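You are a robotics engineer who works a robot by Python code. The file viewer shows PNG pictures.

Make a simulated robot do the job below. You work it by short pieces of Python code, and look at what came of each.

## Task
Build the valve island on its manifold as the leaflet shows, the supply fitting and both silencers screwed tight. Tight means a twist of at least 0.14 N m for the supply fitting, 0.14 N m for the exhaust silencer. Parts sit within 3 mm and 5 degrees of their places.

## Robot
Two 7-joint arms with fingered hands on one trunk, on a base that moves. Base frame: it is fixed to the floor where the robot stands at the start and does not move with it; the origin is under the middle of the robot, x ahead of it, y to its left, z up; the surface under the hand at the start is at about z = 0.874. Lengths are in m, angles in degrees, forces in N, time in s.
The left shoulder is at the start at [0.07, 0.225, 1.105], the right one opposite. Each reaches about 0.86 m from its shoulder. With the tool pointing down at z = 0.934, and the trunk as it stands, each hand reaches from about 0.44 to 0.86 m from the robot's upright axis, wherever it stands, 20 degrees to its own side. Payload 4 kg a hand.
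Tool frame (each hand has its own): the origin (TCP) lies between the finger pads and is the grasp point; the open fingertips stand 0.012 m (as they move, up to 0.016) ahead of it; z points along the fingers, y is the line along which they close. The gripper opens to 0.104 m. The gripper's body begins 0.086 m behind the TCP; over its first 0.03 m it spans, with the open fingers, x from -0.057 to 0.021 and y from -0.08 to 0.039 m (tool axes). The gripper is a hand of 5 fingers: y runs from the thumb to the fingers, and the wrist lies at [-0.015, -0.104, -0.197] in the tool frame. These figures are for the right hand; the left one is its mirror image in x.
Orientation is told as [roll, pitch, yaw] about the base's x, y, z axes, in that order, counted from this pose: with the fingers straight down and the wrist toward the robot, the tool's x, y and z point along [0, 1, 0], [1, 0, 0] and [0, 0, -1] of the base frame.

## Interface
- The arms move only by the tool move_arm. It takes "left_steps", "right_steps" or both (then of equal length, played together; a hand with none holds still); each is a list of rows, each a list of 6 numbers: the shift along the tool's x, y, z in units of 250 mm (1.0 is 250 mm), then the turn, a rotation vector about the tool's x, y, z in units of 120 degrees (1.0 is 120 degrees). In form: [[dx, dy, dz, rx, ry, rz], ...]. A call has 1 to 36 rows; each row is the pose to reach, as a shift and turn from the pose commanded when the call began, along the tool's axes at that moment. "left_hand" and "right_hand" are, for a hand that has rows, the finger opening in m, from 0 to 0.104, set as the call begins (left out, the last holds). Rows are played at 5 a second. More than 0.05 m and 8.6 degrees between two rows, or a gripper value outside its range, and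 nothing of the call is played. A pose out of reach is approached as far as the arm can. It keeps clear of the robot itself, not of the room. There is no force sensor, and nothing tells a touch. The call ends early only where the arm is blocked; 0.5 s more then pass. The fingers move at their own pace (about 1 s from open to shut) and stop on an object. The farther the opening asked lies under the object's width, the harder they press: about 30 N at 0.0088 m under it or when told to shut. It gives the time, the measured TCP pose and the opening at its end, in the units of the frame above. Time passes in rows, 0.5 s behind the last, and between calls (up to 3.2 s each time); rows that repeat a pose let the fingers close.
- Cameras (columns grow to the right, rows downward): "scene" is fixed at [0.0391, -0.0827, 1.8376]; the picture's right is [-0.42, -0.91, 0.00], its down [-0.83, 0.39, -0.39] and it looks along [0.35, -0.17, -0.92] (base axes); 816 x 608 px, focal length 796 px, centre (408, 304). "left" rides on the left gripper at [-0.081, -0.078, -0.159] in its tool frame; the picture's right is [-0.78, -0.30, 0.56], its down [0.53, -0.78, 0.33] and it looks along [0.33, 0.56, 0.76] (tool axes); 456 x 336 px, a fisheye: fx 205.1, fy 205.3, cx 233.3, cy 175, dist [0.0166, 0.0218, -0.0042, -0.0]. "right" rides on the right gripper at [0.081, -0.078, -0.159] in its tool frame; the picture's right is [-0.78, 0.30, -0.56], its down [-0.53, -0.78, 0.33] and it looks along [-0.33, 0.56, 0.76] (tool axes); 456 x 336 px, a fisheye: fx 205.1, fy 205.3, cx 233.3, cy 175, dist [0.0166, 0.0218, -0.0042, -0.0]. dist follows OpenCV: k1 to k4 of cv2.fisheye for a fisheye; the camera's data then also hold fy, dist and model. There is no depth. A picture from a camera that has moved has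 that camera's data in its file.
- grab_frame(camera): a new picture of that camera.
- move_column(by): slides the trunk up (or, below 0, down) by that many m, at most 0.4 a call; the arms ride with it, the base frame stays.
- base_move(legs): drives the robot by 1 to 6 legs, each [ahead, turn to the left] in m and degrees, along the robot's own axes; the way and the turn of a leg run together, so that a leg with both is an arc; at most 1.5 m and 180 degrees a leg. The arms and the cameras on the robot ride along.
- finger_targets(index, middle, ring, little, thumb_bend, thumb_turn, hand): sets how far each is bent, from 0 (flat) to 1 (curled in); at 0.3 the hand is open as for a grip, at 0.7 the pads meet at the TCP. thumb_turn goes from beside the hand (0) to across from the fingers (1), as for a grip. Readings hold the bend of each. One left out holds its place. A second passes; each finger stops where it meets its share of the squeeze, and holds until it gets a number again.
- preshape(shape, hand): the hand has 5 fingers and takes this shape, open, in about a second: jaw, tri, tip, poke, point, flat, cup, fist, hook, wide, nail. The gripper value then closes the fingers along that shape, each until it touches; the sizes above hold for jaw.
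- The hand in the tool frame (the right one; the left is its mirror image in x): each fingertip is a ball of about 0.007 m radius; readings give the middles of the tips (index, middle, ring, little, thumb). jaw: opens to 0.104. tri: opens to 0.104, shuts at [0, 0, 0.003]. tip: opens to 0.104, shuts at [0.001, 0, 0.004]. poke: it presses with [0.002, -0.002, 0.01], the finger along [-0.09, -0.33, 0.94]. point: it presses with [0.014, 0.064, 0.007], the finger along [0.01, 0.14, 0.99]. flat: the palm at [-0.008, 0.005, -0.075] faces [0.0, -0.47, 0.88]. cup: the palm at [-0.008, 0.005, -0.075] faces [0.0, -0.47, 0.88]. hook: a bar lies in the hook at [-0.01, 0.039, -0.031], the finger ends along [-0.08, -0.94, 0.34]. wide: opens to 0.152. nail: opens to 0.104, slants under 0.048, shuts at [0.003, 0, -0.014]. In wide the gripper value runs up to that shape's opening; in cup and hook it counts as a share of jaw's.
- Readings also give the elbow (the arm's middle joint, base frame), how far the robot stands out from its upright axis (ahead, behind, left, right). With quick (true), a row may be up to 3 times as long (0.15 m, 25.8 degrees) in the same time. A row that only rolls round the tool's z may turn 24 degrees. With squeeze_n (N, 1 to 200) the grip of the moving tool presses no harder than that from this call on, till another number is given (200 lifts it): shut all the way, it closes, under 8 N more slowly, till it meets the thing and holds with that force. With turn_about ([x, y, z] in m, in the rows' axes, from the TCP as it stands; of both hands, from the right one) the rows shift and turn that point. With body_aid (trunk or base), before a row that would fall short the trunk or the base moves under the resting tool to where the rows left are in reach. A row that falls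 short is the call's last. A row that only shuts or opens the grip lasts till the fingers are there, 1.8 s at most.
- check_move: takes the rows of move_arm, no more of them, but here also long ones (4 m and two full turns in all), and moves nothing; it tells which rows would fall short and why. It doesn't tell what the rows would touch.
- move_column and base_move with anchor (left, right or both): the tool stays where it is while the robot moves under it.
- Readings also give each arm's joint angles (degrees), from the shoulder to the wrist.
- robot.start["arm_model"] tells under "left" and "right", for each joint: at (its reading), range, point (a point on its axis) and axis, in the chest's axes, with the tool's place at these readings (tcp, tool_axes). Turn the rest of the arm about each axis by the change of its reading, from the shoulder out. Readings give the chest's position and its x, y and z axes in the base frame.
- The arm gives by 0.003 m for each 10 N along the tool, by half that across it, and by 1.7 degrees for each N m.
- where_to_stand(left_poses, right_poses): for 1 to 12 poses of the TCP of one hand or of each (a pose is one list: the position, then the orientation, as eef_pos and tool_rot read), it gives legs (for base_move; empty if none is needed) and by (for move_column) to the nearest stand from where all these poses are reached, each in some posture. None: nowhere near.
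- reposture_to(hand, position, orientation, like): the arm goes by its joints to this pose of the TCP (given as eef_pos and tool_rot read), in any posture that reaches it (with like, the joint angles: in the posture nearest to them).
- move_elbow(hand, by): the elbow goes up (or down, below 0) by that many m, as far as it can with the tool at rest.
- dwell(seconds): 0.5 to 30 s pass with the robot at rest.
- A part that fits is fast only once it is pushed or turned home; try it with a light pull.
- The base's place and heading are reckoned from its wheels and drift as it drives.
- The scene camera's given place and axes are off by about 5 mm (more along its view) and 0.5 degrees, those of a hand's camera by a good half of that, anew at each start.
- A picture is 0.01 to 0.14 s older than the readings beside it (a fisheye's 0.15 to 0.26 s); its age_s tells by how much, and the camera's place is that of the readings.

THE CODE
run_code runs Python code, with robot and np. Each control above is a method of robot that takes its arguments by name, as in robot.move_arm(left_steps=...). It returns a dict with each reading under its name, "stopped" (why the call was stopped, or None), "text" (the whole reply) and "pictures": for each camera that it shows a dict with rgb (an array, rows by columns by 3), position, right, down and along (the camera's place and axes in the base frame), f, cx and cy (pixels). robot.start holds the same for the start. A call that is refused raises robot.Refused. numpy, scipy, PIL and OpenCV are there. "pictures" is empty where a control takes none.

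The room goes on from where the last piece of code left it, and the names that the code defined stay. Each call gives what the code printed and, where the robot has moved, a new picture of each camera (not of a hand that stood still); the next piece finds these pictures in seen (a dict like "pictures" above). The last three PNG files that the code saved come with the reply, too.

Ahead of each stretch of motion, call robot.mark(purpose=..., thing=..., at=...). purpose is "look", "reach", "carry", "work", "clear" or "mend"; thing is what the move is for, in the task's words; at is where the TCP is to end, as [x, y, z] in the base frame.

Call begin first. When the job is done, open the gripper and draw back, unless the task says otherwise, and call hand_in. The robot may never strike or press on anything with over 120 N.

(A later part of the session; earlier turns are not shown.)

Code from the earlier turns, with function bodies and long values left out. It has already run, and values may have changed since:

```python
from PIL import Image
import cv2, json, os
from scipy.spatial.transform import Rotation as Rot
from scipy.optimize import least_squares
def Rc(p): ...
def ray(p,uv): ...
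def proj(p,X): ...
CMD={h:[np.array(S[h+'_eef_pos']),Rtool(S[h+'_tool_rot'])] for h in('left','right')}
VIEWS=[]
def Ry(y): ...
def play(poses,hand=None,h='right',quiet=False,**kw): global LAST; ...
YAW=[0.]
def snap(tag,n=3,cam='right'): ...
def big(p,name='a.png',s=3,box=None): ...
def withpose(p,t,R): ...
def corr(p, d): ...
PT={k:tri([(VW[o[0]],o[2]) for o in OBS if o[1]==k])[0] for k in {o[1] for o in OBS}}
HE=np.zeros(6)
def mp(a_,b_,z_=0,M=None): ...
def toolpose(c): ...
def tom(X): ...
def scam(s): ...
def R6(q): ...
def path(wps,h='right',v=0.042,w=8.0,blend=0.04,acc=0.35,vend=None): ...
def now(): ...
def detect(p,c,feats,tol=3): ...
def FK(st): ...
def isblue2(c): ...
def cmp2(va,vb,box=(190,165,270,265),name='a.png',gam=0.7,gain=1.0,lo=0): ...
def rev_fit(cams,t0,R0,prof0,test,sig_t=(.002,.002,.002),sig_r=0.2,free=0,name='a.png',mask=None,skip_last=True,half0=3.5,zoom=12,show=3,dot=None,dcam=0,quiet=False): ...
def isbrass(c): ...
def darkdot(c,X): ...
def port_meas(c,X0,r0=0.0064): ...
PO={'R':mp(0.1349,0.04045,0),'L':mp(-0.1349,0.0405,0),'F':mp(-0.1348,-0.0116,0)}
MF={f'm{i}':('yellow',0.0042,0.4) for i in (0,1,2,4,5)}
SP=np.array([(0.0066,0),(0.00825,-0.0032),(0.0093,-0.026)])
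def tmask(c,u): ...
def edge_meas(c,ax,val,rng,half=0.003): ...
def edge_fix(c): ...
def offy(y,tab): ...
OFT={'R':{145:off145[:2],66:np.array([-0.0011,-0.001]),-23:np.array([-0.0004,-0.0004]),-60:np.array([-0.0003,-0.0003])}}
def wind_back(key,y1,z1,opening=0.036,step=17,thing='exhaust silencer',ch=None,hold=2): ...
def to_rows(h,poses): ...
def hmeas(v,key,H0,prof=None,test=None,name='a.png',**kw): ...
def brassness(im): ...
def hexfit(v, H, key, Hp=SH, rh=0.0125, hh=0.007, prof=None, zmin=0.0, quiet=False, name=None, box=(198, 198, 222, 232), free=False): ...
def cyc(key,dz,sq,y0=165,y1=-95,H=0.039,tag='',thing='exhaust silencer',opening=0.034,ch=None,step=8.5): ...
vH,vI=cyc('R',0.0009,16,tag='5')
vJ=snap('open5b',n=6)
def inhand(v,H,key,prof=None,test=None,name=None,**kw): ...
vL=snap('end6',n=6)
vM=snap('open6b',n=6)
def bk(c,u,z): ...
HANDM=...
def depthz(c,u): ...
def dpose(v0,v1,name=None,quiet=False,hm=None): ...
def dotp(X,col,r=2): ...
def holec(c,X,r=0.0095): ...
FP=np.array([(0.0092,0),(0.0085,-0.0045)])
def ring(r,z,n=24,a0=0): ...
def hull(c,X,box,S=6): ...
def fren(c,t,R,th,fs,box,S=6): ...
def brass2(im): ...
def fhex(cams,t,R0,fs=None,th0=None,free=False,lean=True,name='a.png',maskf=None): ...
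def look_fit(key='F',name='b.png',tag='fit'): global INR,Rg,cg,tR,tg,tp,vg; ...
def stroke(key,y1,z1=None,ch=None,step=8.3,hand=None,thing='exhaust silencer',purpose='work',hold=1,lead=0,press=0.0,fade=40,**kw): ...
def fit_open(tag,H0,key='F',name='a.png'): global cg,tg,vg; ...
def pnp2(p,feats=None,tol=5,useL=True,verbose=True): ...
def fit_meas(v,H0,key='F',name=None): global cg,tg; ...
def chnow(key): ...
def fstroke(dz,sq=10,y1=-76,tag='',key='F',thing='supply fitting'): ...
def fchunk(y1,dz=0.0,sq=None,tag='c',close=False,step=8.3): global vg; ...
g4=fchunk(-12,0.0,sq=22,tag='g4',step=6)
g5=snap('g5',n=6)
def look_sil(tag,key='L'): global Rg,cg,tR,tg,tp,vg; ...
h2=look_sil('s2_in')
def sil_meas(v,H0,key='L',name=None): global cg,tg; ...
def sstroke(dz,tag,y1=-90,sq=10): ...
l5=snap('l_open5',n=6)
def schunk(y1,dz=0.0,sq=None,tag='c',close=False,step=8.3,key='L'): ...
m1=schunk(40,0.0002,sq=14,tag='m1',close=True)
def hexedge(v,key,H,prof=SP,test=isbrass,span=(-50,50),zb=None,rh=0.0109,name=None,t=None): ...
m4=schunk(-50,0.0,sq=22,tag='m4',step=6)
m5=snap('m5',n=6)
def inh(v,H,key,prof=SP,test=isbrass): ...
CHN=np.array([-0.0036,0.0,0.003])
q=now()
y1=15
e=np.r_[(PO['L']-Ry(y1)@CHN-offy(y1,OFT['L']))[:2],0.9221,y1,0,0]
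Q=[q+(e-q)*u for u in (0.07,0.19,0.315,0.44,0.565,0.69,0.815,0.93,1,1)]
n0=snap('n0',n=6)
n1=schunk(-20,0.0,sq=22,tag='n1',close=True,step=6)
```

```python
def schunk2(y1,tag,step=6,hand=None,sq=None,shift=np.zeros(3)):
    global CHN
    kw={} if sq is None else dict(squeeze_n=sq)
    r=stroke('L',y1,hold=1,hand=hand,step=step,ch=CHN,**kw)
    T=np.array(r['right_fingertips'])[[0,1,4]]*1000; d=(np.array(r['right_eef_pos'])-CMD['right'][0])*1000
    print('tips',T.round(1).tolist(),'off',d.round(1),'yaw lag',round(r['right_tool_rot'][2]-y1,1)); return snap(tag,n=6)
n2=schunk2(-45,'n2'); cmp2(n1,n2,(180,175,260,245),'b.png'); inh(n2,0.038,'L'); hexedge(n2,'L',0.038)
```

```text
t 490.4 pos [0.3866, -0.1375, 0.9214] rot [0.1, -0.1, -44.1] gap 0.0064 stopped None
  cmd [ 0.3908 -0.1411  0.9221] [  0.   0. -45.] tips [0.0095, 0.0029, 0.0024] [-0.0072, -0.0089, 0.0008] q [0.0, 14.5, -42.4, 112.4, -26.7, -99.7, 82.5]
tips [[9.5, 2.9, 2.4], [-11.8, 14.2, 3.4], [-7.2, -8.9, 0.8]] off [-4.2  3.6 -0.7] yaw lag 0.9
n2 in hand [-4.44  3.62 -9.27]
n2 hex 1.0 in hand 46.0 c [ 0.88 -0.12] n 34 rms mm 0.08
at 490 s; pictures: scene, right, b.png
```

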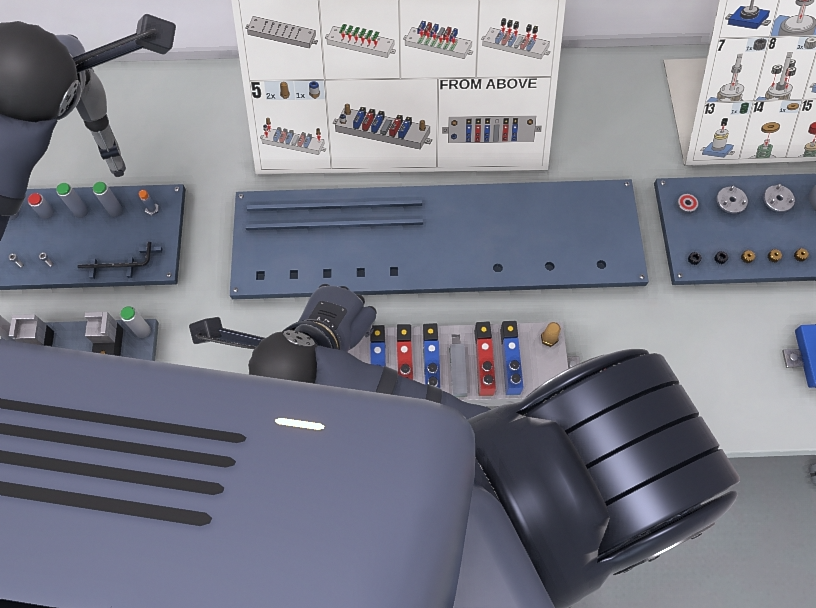

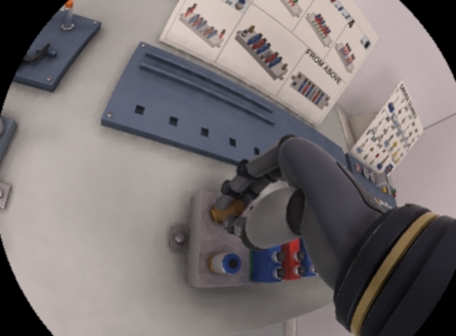

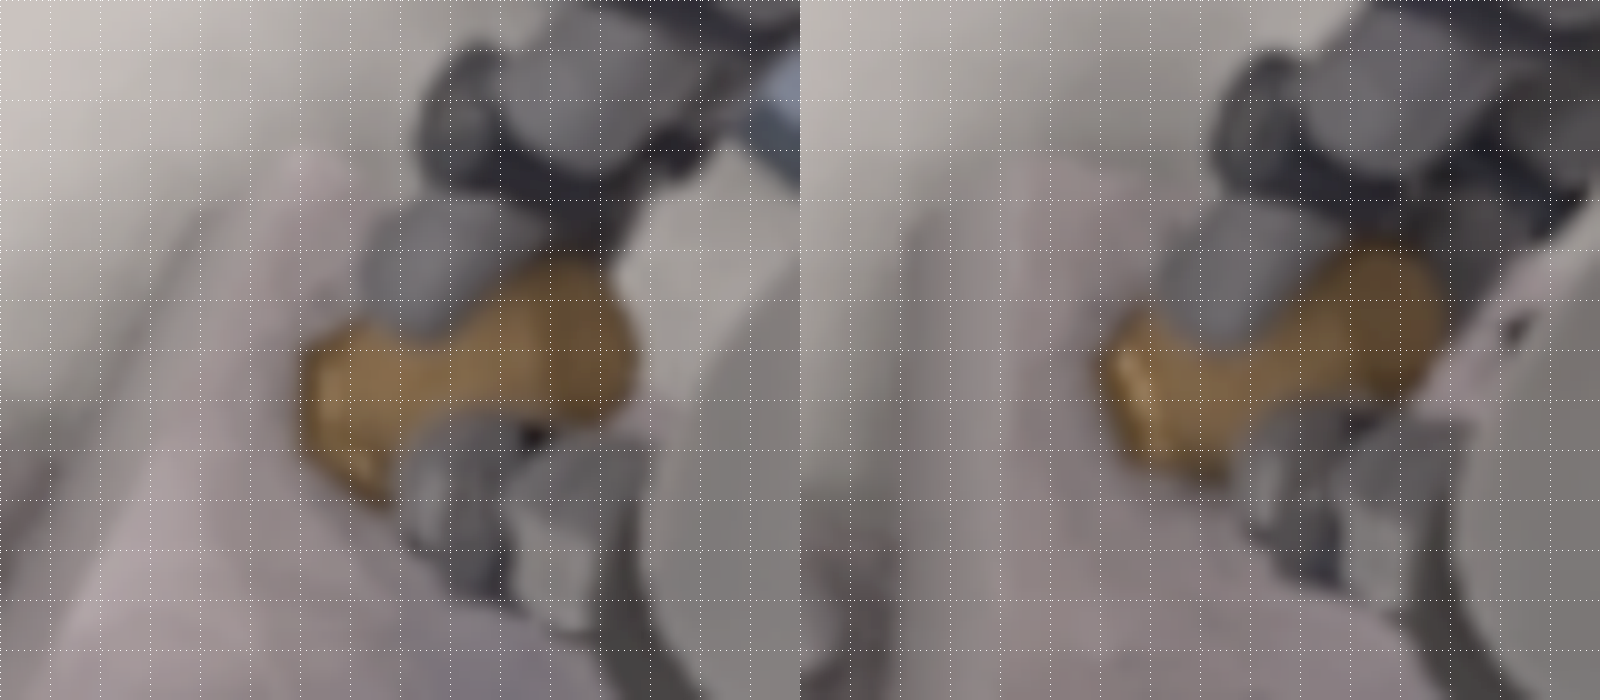

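```python
q=now()
robot.mark(purpose='clear',thing='exhaust silencer',at=list(map(float,q[:3])))
r=play([(q[:3],R6(q))]*2,hand=0.034)
n3=snap('n3',n=6); n3['closed']=False; dt,da=dpose(n3,n2); inh(n3,0.038,'L'); hexedge(n3,'L',0.038)
F=-dt[:2]/1.5*10; lever=-(Ry(-45)@np.array([-4.4,3.6,0]))[:2]
print('side force',F.round(1),'twist about TCP',round(da[2]/1.7,3),'about the axis',round(da[2]/1.7-(lever[0]*F[1]-lever[1]*F[0])/1000,3))
```

```text
t 492.0 pos [0.3899, -0.1422, 0.9227] rot [0.1, 0.0, -44.3] gap 0.0349 stopped None
  cmd [ 0.3908 -0.1411  0.9221] [  0.   0. -45.] tips [0.0089, 0.0244, 0.0044] [0.0012, -0.0251, 0.0025] q [0.1, 14.7, -42.1, 112.5, -26.5, -99.7, 82.3]
n3 -> n2 n 200 med 0.206 dt [-2.09  4.04  0.23] drot [-0.093  0.182  0.629]
n3 in hand [-2.98 -0.29 -9.27]
n3 hex 59.7 in hand 44.7 c [ 0.27 -0.07] n 34 rms mm 0.23
side force [ 13.9 -26.9] twist about TCP 0.37 about the axis 0.464
at 492 s; pictures: scene, right
```

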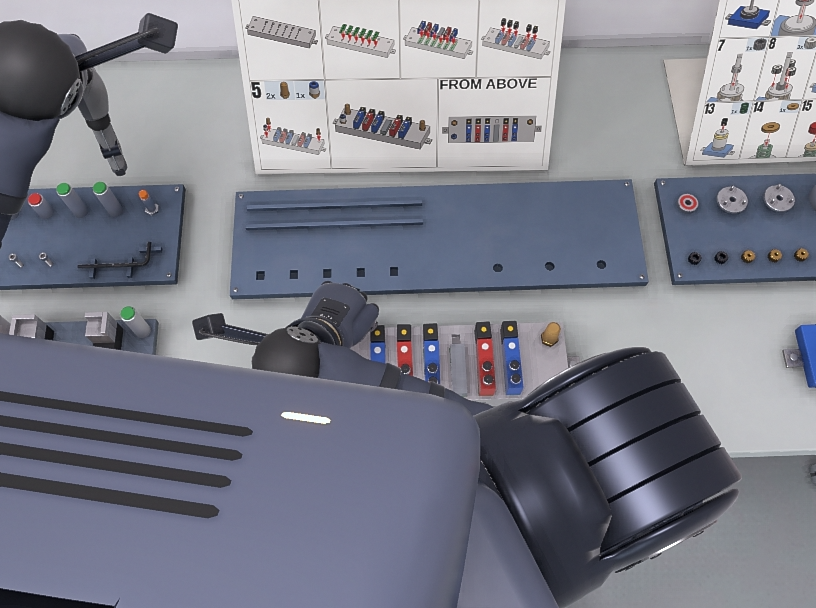

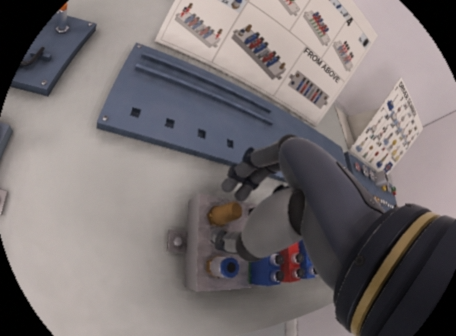

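```python
from scipy.sparse import lil_matrix
def dpose2(v0,v1,name=None):
    c0=corr(v0,HE); tp0,tR0=toolpose(c0)
    g=[cv2.GaussianBlur(cv2.cvtColor(v['rgb'],cv2.COLOR_RGB2GRAY),(0,0),0.6) for v in (v0,v1)]
    M=np.zeros_like(g[0]); cv2.circle(M,(233,175),215,255,-1); M[:8]=0; M[-8:]=0; cv2.fillPoly(M,[HANDM],0); M=cv2.erode(M,np.ones((13,13),np.uint8))
    gg=(g[1].astype(float)*g[0][M>0].mean()/g[1][M>0].mean()).clip(0,255).round().astype(np.uint8)
    P=cv2.goodFeaturesToTrack(g[0],140,0.03,5,mask=M,blockSize=5)
    P1,st,er=cv2.calcOpticalFlowPyrLK(g[0],gg,P,None,winSize=(11,11),maxLevel=2,criteria=(3,50,0.001))
    P=P[st[:,0]>0,0].astype(float)+0.5; P1=P1[st[:,0]>0,0].astype(float)+0.5; D=[];dep=[];sd=[]
    for u in P:
        o,d=ray(c0,u); s=0.05
        if d[2]<-0.15:
            x=bk(c0,u,depthz(c0,u)); m=tom(x)*1000; mb=tom(o)[1]*1000
            if m[1]>300: x=o+(x-o)*((300-mb)/(m[1]-mb)); s=0.25
            if m[1]<-90: x=o+d*min(2.0,1.1/-d[2]); s=1
        else: x=o+d*0.5; s=1
        D.append(d); dep.append(np.linalg.norm(x-o)); sd.append(s)
    D,dep,sd=np.array(D),np.array(dep),np.array(sd); n=len(D)
    def cam(d):
        Rd=Rot.from_rotvec(d[3:6]).as_matrix(); return withpose(c0,tp0+d[:3]+Rd@(c0['position']-tp0),Rd@Rc(c0))
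    e=lambda x:proj(cam(x),o+D*(dep*np.exp(x[6:]))[:,None])-P1
    f=lambda x:np.r_[e(x).ravel(),x[6:]/sd*0.12]
    r=least_squares(f,np.zeros(6+n),x_scale=np.r_[[1e-3]*6,[.05]*n],loss='soft_l1',f_scale=0.15)
    E=e(r.x); cov=np.linalg.inv(r.jac.T@r.jac)[:6,:6]*np.mean(r.fun**2)
    print(v0['tag'],'->',v1['tag'],'n',n,'med',np.median(np.linalg.norm(E,axis=1)).round(3),'dt',((r.x[:3]-(v1['cmd'][0]-v0['cmd'][0]))*1000).round(2),'drot',np.degrees(r.x[3:6]).round(3),'sd yaw',np.degrees(np.sqrt(cov[5,5])).round(3))
    if name:
        im=np.array(Image.fromarray(v0['rgb']).resize((456*2,336*2)))
        for u,w in zip(P,E): cv2.line(im,tuple((u*2).astype(int)),tuple((u*2+w*50).astype(int)),(255,255,0),1); cv2.circle(im,tuple((u*2).astype(int)),2,(255,0,0),-1)
        Image.fromarray(im).save(name)
dpose2(vM,vL,'a.png'); dpose2(vJ,vI); dpose2(vM,vJ,'b.png'); dpose2(g5,g4); dpose2(m5,m4); dpose2(n3,n2,'c.png')
```

```text
open6b -> end6 n 119 med 0.141 dt [-3.96 -6.57  0.33] drot [-0.144 -0.104  0.201] sd yaw 0.124
open5b -> end5 n 116 med 0.137 dt [ 4.2  -2.81  1.93] drot [-0.39  -0.542 -0.301] sd yaw 0.012
open6b -> open5b n 119 med 0.145 dt [-0.34 -0.42 -0.48] drot [ 0.172 -0.008  0.346] sd yaw 0.007
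g5 -> g4 n 140 med 0.04 dt [ 0.35  0.74 -0.22] drot [-0.106  0.026  0.495] sd yaw 0.009
m5 -> m4 n 140 med 0.039 dt [-2.04 -0.81  0.81] drot [-0.039  0.021  0.138] sd yaw 0.007
n3 -> n2 n 140 med 0.039 dt [-2.27  3.65 -0.27] drot [-0.136  0.108  0.726] sd yaw 0.007
at 492 s; pictures: a.png, b.png, c.png
```

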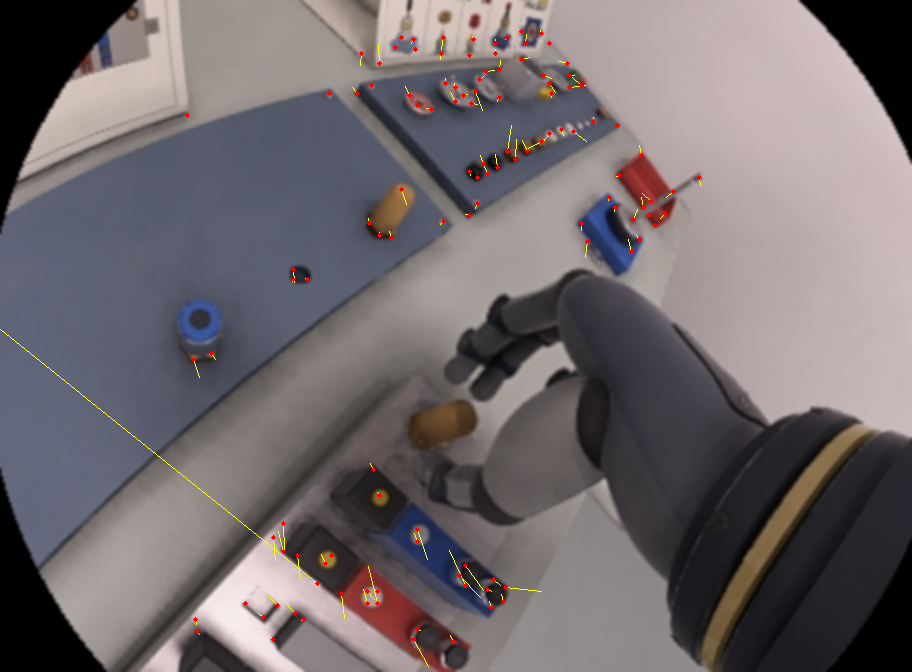

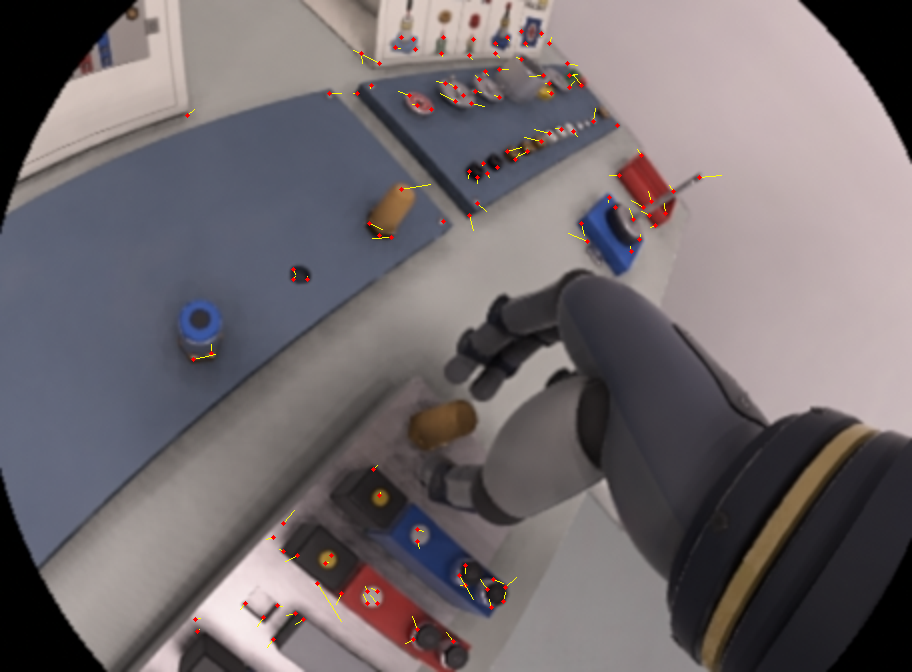

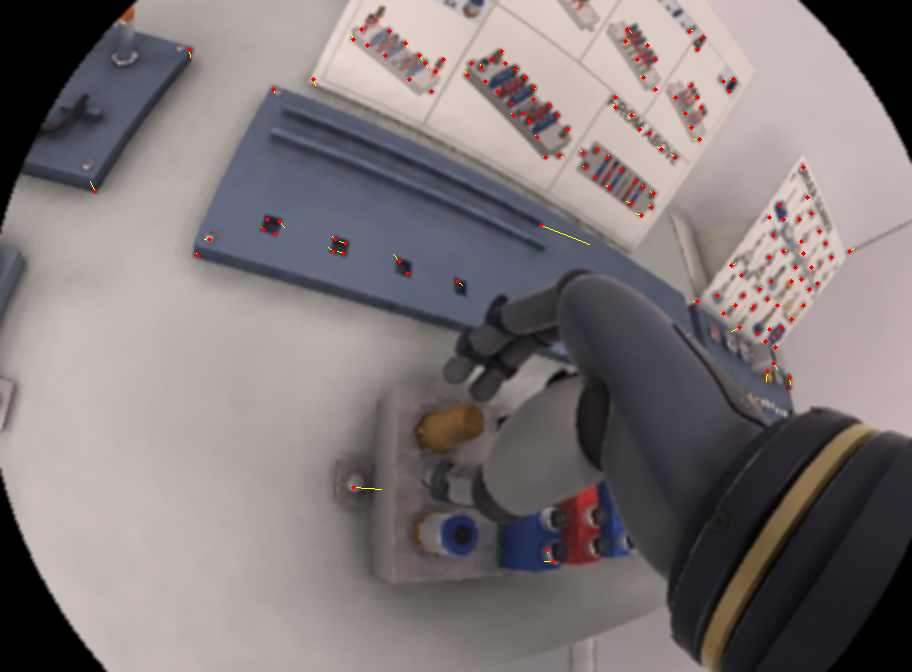

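```python
CHN=np.array([-0.0030,0.0,0.003]); OFT['R'][15]=np.array([-0.0009,-0.0010]); OFT['R'][-23]=np.array([-0.0007,-0.0007]); OFT['R'][-55]=np.array([-0.0002,-0.0006])
q=now(); y1=15; e=np.r_[(PO['R']-Ry(y1)@CHN-offy(y1,OFT['R']))[:2],0.9221,y1,0,0]
q0=q.copy(); q0[2]=0.968; q0[3]=-39
q1=e.copy(); q1[2]=0.968; q1[3]=9
Q=path([q0,q1,e],v=0.036,w=8.3,acc=0.3,vend=0.15,blend=0.018); Q=np.vstack([Q]+[Q[-1]]*2)
print(np.c_[np.array([tom(x[:3]) for x in Q])*1000,Q[:,3]].round(1))
tx=robot.check_move(right_steps=to_rows('right',[(x[:3],R6(x)) for x in Q]))['text']; assert tx.startswith('every row'),tx
assert all(x[2]>0.952 or min(np.linalg.norm(x[:2]-e[:2]),np.linalg.norm(x[:2]-q[:2]))<0.001 for x in Q)
robot.mark(purpose='reach',thing='exhaust silencer',at=list(map(float,e[:3])))
r=play([(x[:3],R6(x)) for x in Q]); YAW[0]=y1
p0=snap('p0',n=6); p0['closed']=False; l=inh(p0,0.038,'R'); hexedge(p0,'R',0.038); cmp2(n0,p0,(180,175,260,245),'b.png')
```

```text
[[-139.    43.3   39.   -43.6]
 [-138.7   43.3   60.1  -40.8]
 [-115.    43.    74.4  -34.7]
 [ -80.    42.5   74.4  -28.5]
 [ -45.    42.    74.4  -22.3]
 [  -9.9   41.5   74.4  -16.1]
 [  25.1   41.    74.4   -9.9]
 [  60.1   40.5   74.4   -3.6]
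 [  91.7   40.1   74.4    1.9]
 [ 117.9   39.7   74.1    6.7]
 [ 131.1   39.6   60.1   10.8]
 [ 131.4   39.6   44.3   12.9]
 [ 131.4   39.6   33.8   14.3]
 [ 131.4   39.6   28.5   15. ]
 [ 131.4   39.6   28.5   15. ]
 [ 131.4   39.6   28.5   15. ]]
t 495.3 pos [0.2815, -0.3888, 0.9214] rot [0.3, 0.1, 15.6] gap 0.0349 stopped None
  cmd [ 0.2799 -0.3877  0.9221] [ 0.  0. 15.] tips [0.0089, 0.0244, 0.0044] [0.0012, -0.0251, 0.0025] q [-41.4, 93.9, -28.1, 118.8, -42.2, -23.8, 118.3]
p0 in hand [-1.73 -1.12 -9.27]
p0 hex 39.7 in hand 24.7 c [0.74 0.25] n 34 rms mm 0.05
at 495 s; pictures: scene, right, b.png
```

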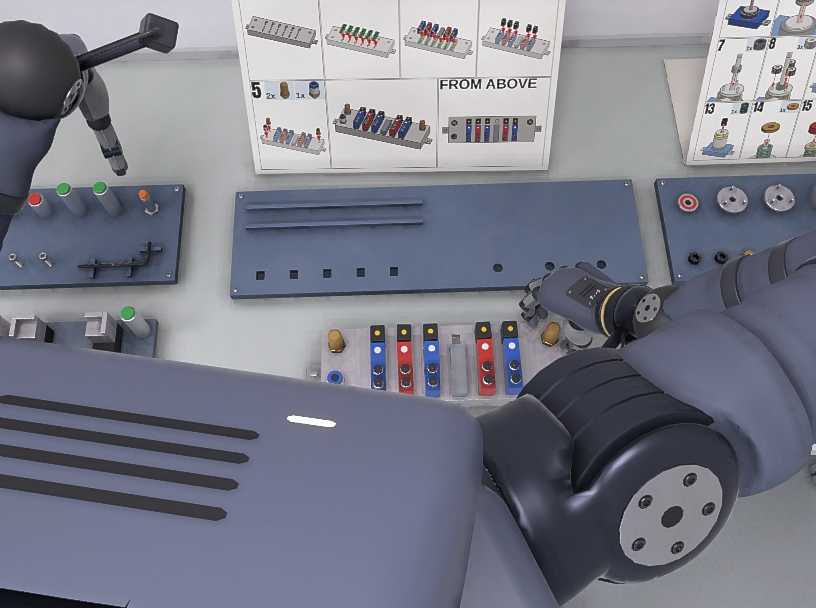

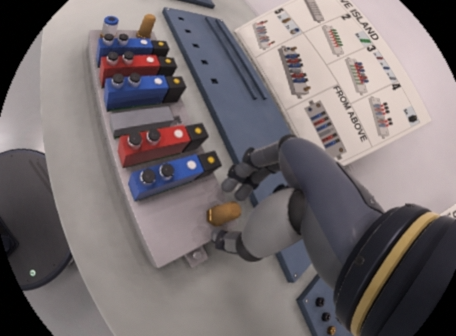

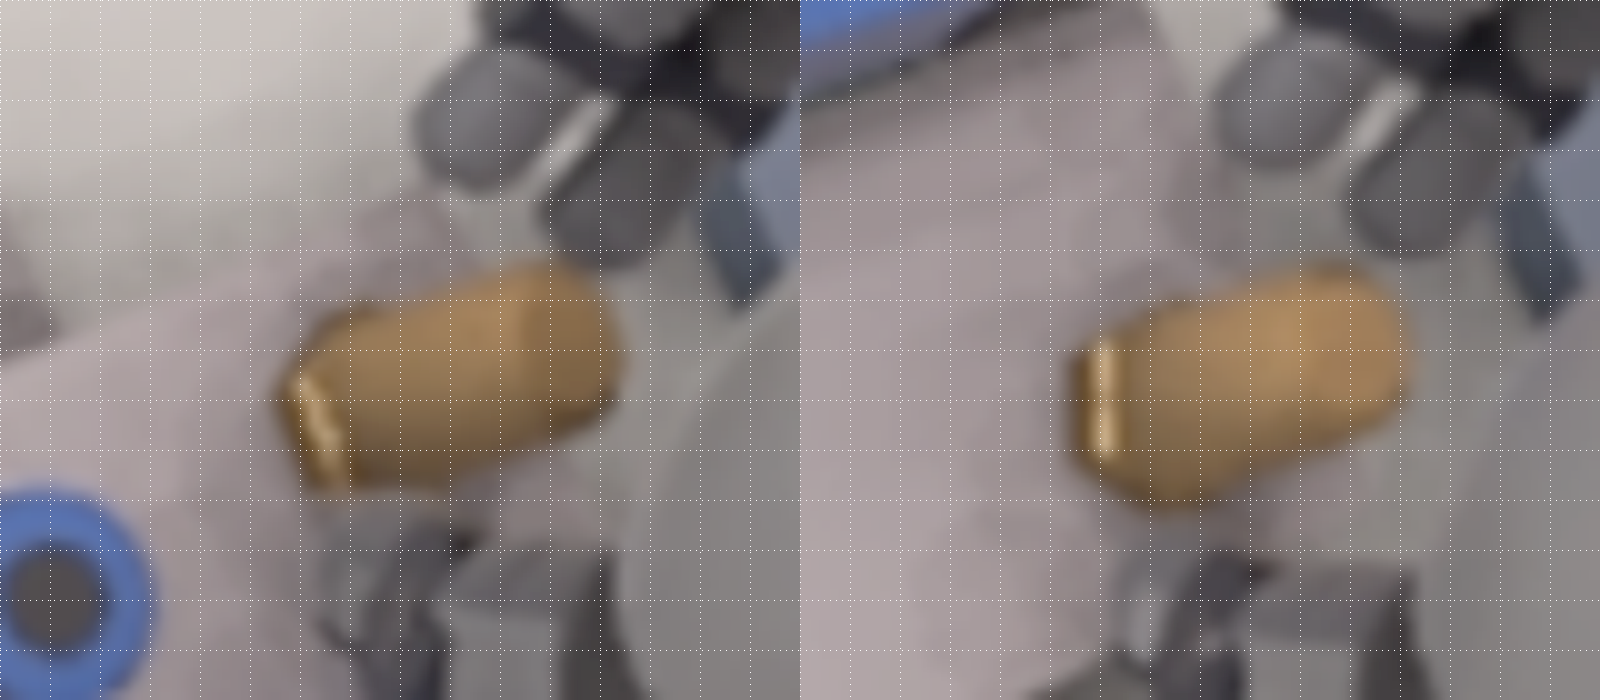

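```python
q=now(); q[:3]+=Ry(15)@np.array([0.0012,-0.0012,0]); OFT['R'][15]=np.array([0.0005,-0.0018]); OFT['R'][-23]=np.array([0.0,-0.0011]); OFT['R'][-55]=np.array([0.0,-0.0008])
robot.mark(purpose='reach',thing='exhaust silencer',at=list(map(float,q[:3])))
r=play([(q[:3],R6(q))])
p1=schunk(-45,0.0,sq=22,tag='p1',close=True,step=6,key='R'); cmp2(n2,p1,(180,175,260,245),'b.png'); inh(p1,0.038,'R'); hexedge(p1,'R',0.038)
```

```text
t 495.8 pos [0.2801, -0.3886, 0.9217] rot [0.3, 0.1, 15.5] gap 0.0349 stopped None
  cmd [ 0.2784 -0.3868  0.9221] [ 0.  0. 15.] tips [0.0089, 0.0244, 0.0044] [0.0012, -0.0251, 0.0025] q [-41.4, 94.0, -28.4, 119.0, -42.5, -24.1, 118.5]
t 499.9 pos [0.283, -0.3864, 0.9226] rot [0.3, 0.4, -44.3] gap 0.0048 stopped None
  cmd [ 0.2819 -0.3886  0.9221] [  0.   0. -45.] tips [0.0088, 0.0019, 0.0032] [0.006, -0.0068, 0.0004] q [-34.1, 66.0, -20.9, 128.0, -5.0, -71.6, 107.4]
tips [[8.8, 1.9, 3.2], [-15.5, 9.4, 2.5], [6.0, -6.8, 0.4]] off [1.1 2.2 0.5] yaw lag 0.7
p1 in hand [-5.88  1.21 -9.29]
p1 hex 35.4 in hand 20.4 c [-0.7   1.14] n 12 rms mm 0.07
at 500 s; pictures: scene, right, b.png
```

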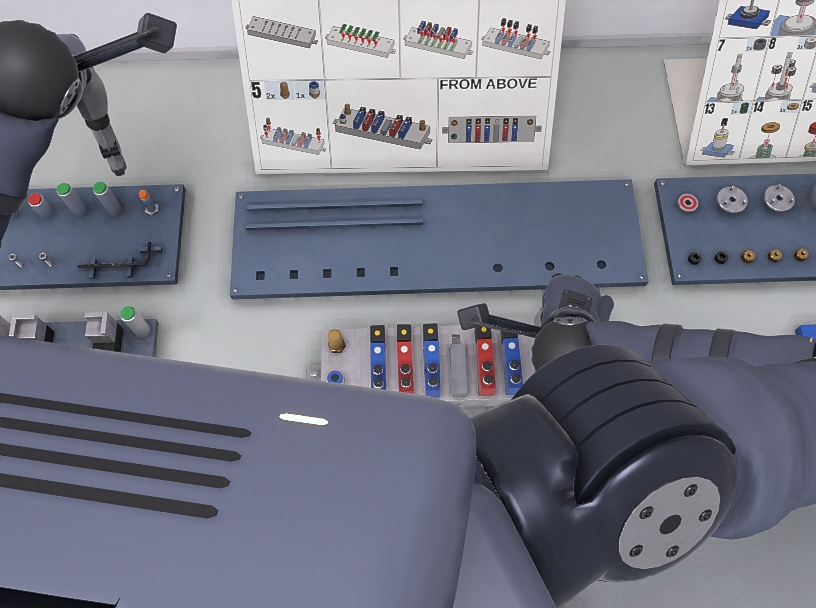

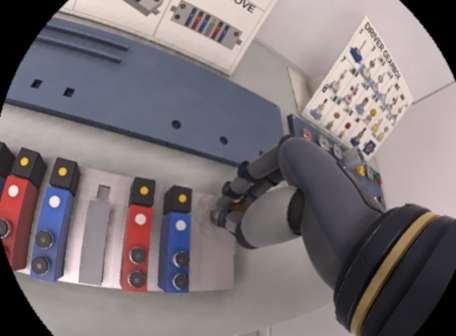

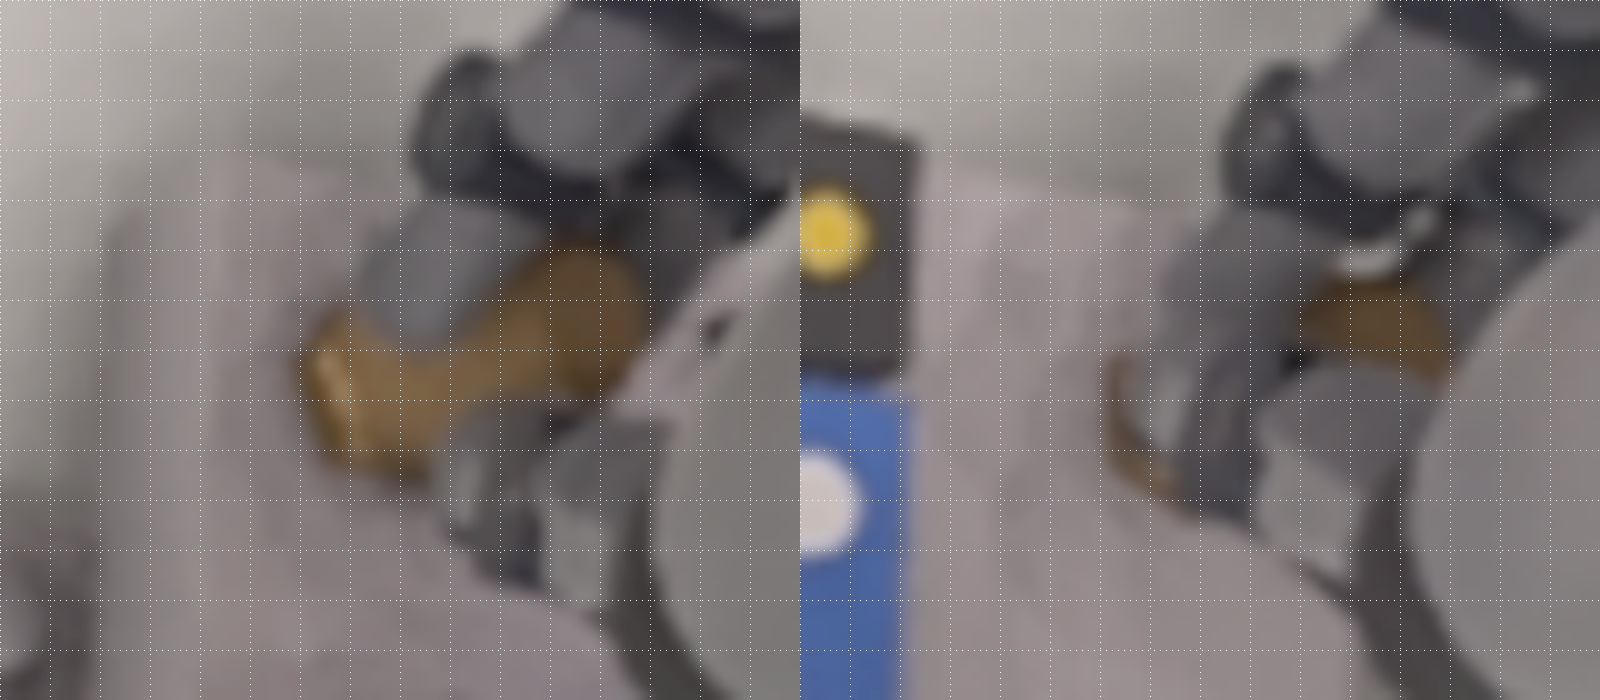

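```python
q=now()
robot.mark(purpose='clear',thing='exhaust silencer',at=list(map(float,q[:3])))
r=play([(q[:3],R6(q))]*2,hand=0.036)
p2=snap('p2',n=6); p2['closed']=False; dpose2(p2,p1); dt,da=dpose(p2,p1); l=inh(p2,0.038,'R'); hexedge(p2,'R',0.038)
dl=Ry(-45).T@dt; print('lever term',6.7*(l[0]*1000*dl[1]-l[1]*1000*dl[0])/1000); cmp2(p0,p2,(180,175,260,245),'b.png')
```

```text
t 501.5 pos [0.2836, -0.3896, 0.9212] rot [0.1, 0.2, -44.4] gap 0.0367 stopped None
  cmd [ 0.2819 -0.3886  0.9221] [  0.   0. -45.] tips [0.0091, 0.0247, 0.0041] [0.0001, -0.0264, 0.0036] q [-34.3, 66.3, -20.8, 127.8, -5.1, -71.5, 107.6]
p2 -> p1 n 140 med 0.043 dt [ 0.3   3.35 -0.04] drot [0.097 0.153 0.11 ] sd yaw 0.004
p2 -> p1 n 250 med 0.236 dt [0.27 3.28 0.15] drot [0.118 0.187 0.124]
p2 in hand [-3.08 -0.71 -9.27]
p2 hex 39.1 in hand 24.1 c [-0.52 -0.13] n 34 rms mm 0.16
lever term 0.05596354900926378
at 502 s; pictures: scene, right, b.png
```

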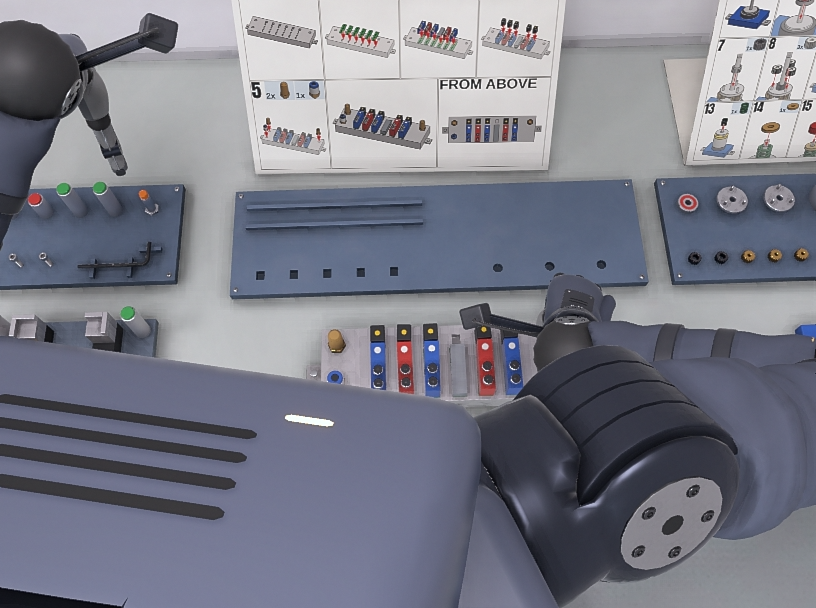

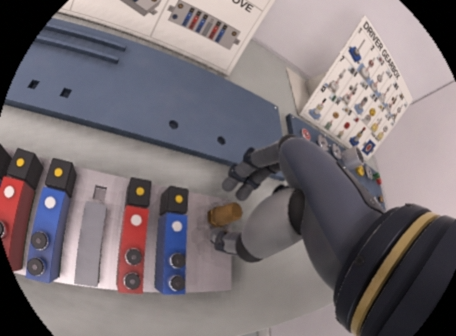

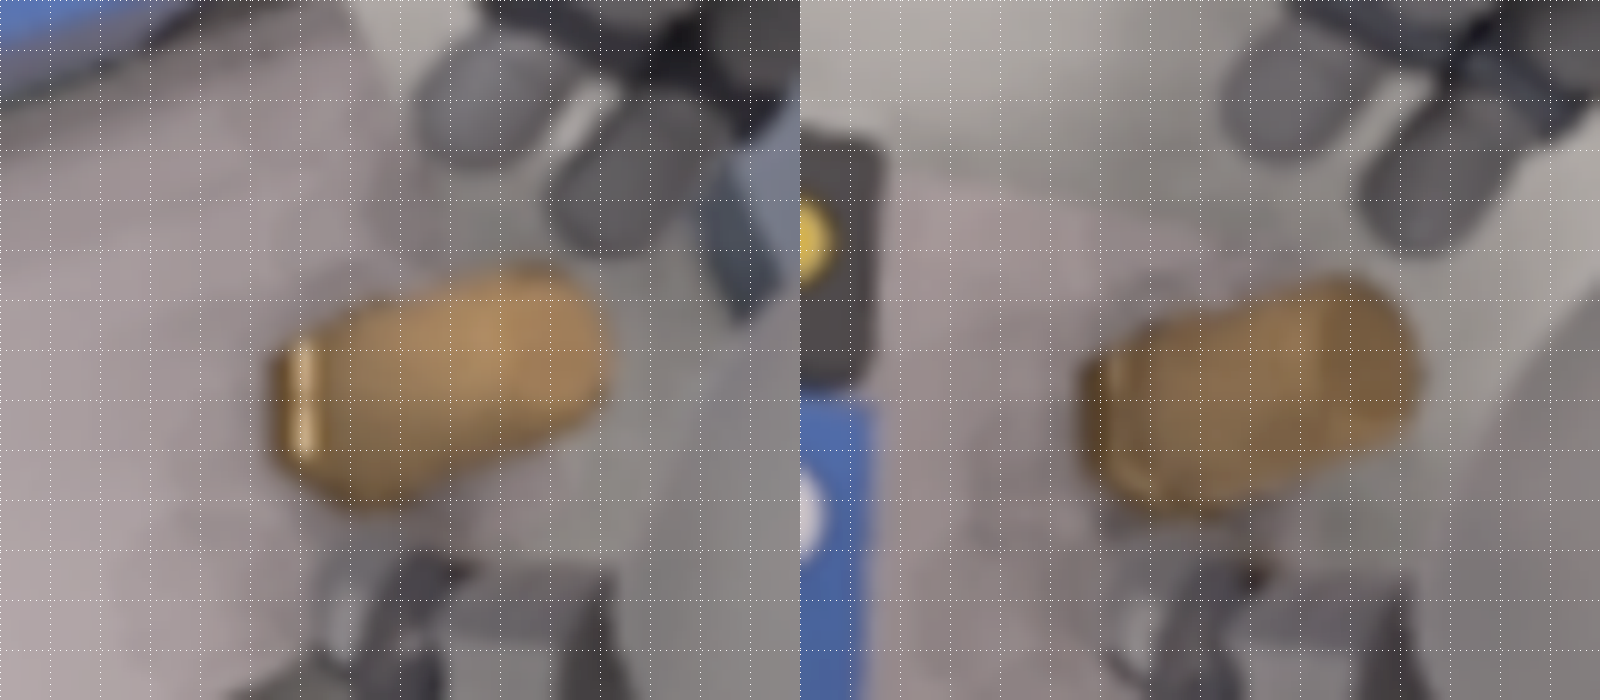

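```python
q=now(); q0=q.copy(); q0[2]=0.985; q0[3]=-40
e=np.r_[mp(0.185,0.075,0)[:2],1.05,-25,0,0]
Q=path([q0,e],v=0.03,w=8.0,acc=0.3,vend=0.2,blend=0.025); Q=np.vstack([Q]+[Q[-1]])
print(np.c_[np.array([tom(x[:3]) for x in Q])*1000,Q[:,3]].round(1))
tx=robot.check_move(right_steps=to_rows('right',[(x[:3],R6(x)) for x in Q]))['text']; assert tx.startswith('every row'),tx
robot.mark(purpose='clear',thing='exhaust silencer',at=list(map(float,e[:3])))
r=play([(x[:3],R6(x)) for x in Q],hand=0.08)
z1=snap('final',n=8); big(z1,'a.png',3); zs=snap('s',n=6,cam='scene'); big(zs,'b.png',4,(240,70,600,420))
```

```text
[[131.4  41.7  36.3 -44.4]
 [131.4  41.7  52.  -43.1]
 [131.9  42.1  75.4 -41.2]
 [139.5  46.8  99.6 -37.9]
 [154.2  55.9 119.1 -33.6]
 [166.5  63.5 134.  -30.2]
 [175.8  69.3 145.2 -27.6]
 [181.9  73.1 152.7 -25.9]
 [185.   75.  156.4 -25. ]
 [185.   75.  156.4 -25. ]]
t 503.9 pos [0.2925, -0.4528, 1.0507] rot [0.3, 0.0, -24.4] gap 0.0792 stopped None
  cmd [ 0.2911 -0.451   1.05  ] [  0.   0. -25.] tips [0.0093, 0.0465, 0.0038] [0.0005, -0.0477, 0.003] q [-23.6, 122.9, -46.6, 136.5, -17.7, -43.8, 149.7]
at 504 s; pictures: scene, right, a.png, b.png
```

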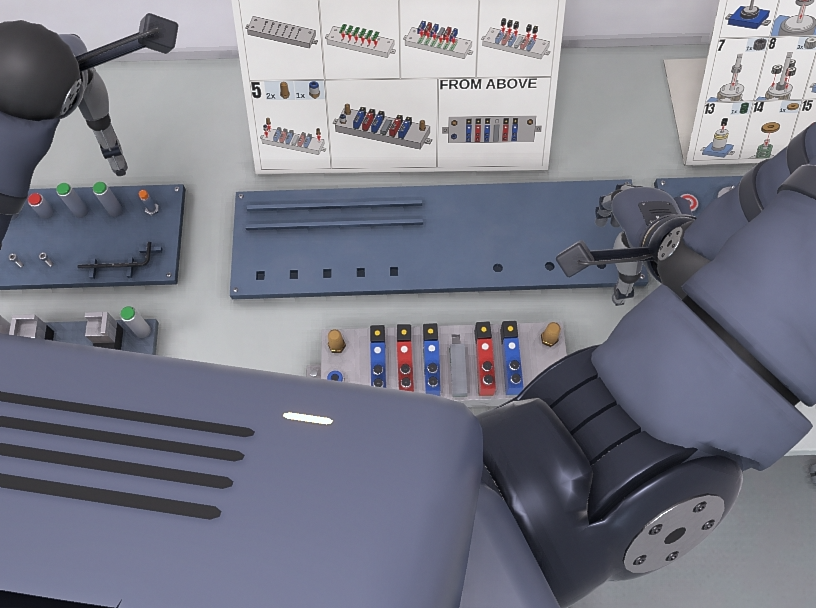

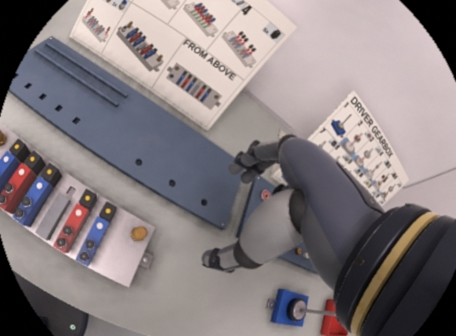

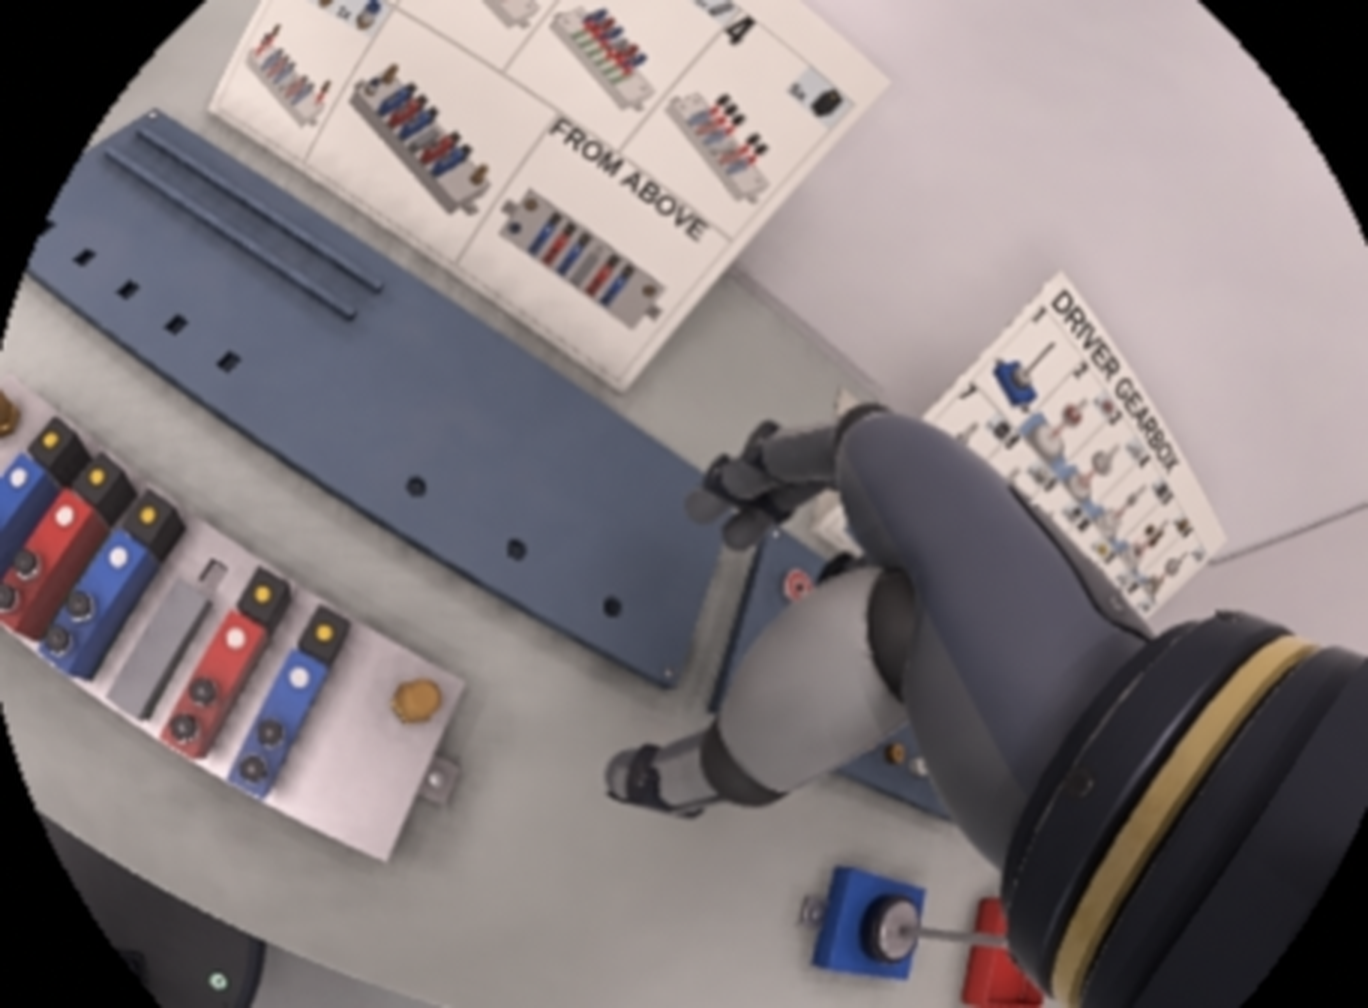

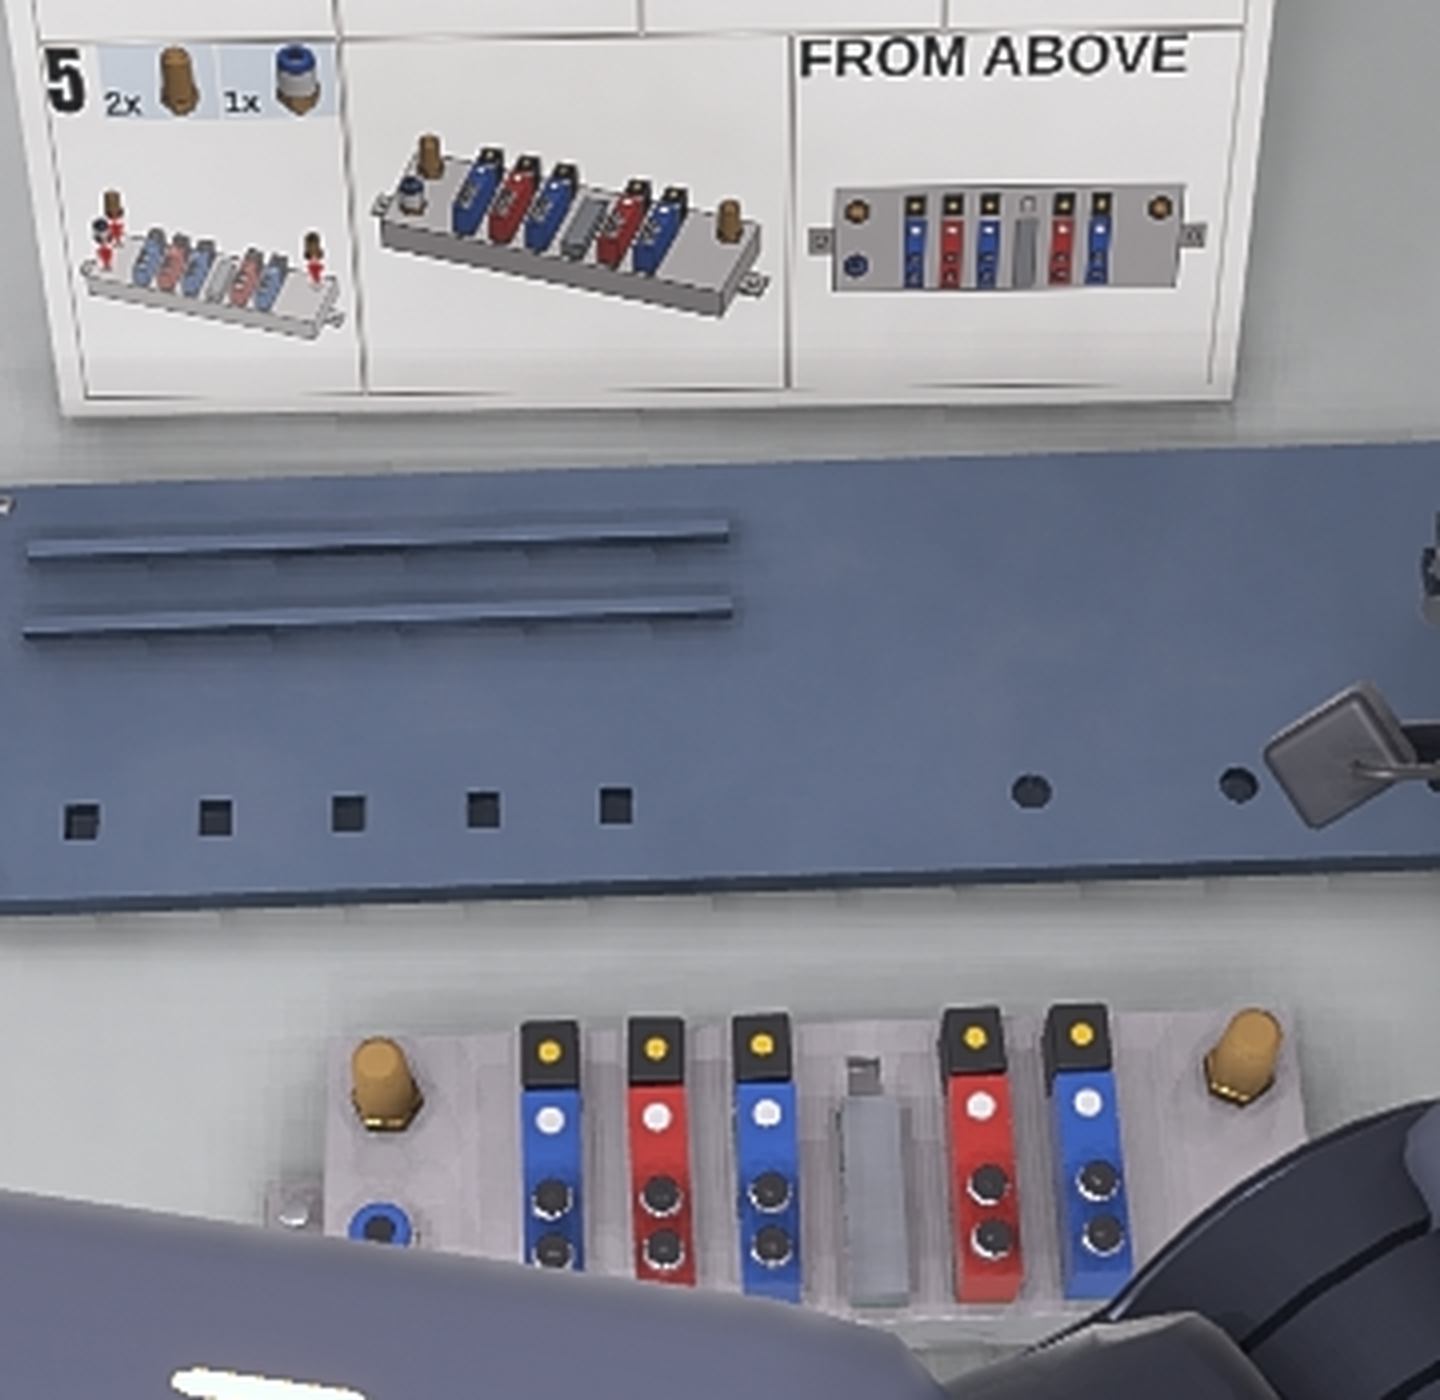

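```python
cs=[pnp2(v,useL=False) for v in (p0,p2,z1)]; sc=scam(zs); obs=[{o[0]:o[1] for o in detect(v,c,MF,2.5)} for v,c in zip((p0,p2,z1,zs),cs+[sc])]
for k in MF:
    S_=[(c,o[k]) for c,o in zip(cs+[sc],obs) if k in o]
    r_=least_squares(lambda X:np.concatenate([proj(c,X)-u for c,u in S_]),PT[k],x_scale=1e-3); print(k,len(S_),'off its place mm',((tom(r_.x)-tom(PT[k]))*1000).round(1))
c5=pnp2(l5,useL=False); cm=pnp2(m1,useL=False)
print('fitting'); rev_fit([c5,cm,cs[0]],PO['F']+[0,0,0.0292],np.eye(3),FP,isblue2,sig_t=(.002,.002,.003),sig_r=0.5,mask=None,dot=(darkdot,0.0003),skip_last=False,name='a.png')
print('silencer L'); rev_fit([cs[0],sc],PO['L']+[0,0,0.038],np.eye(3),SP,isbrass,sig_t=(.001,.001,.003),sig_r=1,mask=None,name='b.png')
print('silencer R'); rev_fit([cs[0],cs[1],sc],PO['R']+[0,0,0.038],np.eye(3),SP,isbrass,sig_t=(.001,.001,.003),sig_r=1,mask=None,name=None)
big(robot.start['pictures']['scene'],'c.png',1)
```

```text
pnp2 n 10 rms 0.12 tool-cmd [-0.66 -2.26  0.5 ] rot [0.03 0.37 0.61]
pnp2 n 7 rms 0.19 tool-cmd [ 0.61 -1.18  0.4 ] rot [0.14 0.15 0.58]
pnp2 n 9 rms 0.11 tool-cmd [ 0.77 -1.    0.57] rot [ 0.13 -0.18  0.57]
m0 3 off its place mm [-0.1  0.2 -0.1]
m1 4 off its place mm [-0.1  0.1  0.1]
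m2 4 off its place mm [-0.1  0.1  0.1]
m4 4 off its place mm [0.1 0.  0.2]
m5 4 off its place mm [ 0.1 -0.1  0.3]
v0 2 off its place mm [-0.2  0.2 -0.1]
v1 3 off its place mm [-0.4  0.  -0.1]
v4 4 off its place mm [-0.  -0.  -0.2]
v5 4 off its place mm [-0.2 -0.1 -0.1]
v2 4 off its place mm [ 0.4 -0.  -0. ]
pnp2 n 6 rms 0.21 tool-cmd [-2.47 -1.28  0.1 ] rot [ 0.23 -0.16  0.47]
pnp2 n 4 rms 0.16 tool-cmd [-2.02 -0.61  0.19] rot [0.08 0.14 0.63]
fitting
rev m [-134.93  -10.79   28.58] z 0.9221 lean(a,b) [-0.5  0. ] n [25, 26, 26] dots 2 med 0.43 sd [0.09 0.07 0.15] [0.5 0.5] 
silencer L
rev m [-134.78   41.32   37.46] z 0.931 lean(a,b) [-0.5 -0.1] n [32, 8] dots 0 med 0.22 sd [0.25 0.21 0.27] [0.7 0.8] 
silencer R
rev m [135.91  41.4   36.7 ] z 0.9303 lean(a,b) [-0.2 -0.5] n [25, 29, 7] dots 0 med 0.36 sd [0.14 0.15 0.25] [0.6 0.6]
at 504 s; pictures: a.png, b.png, c.png
```

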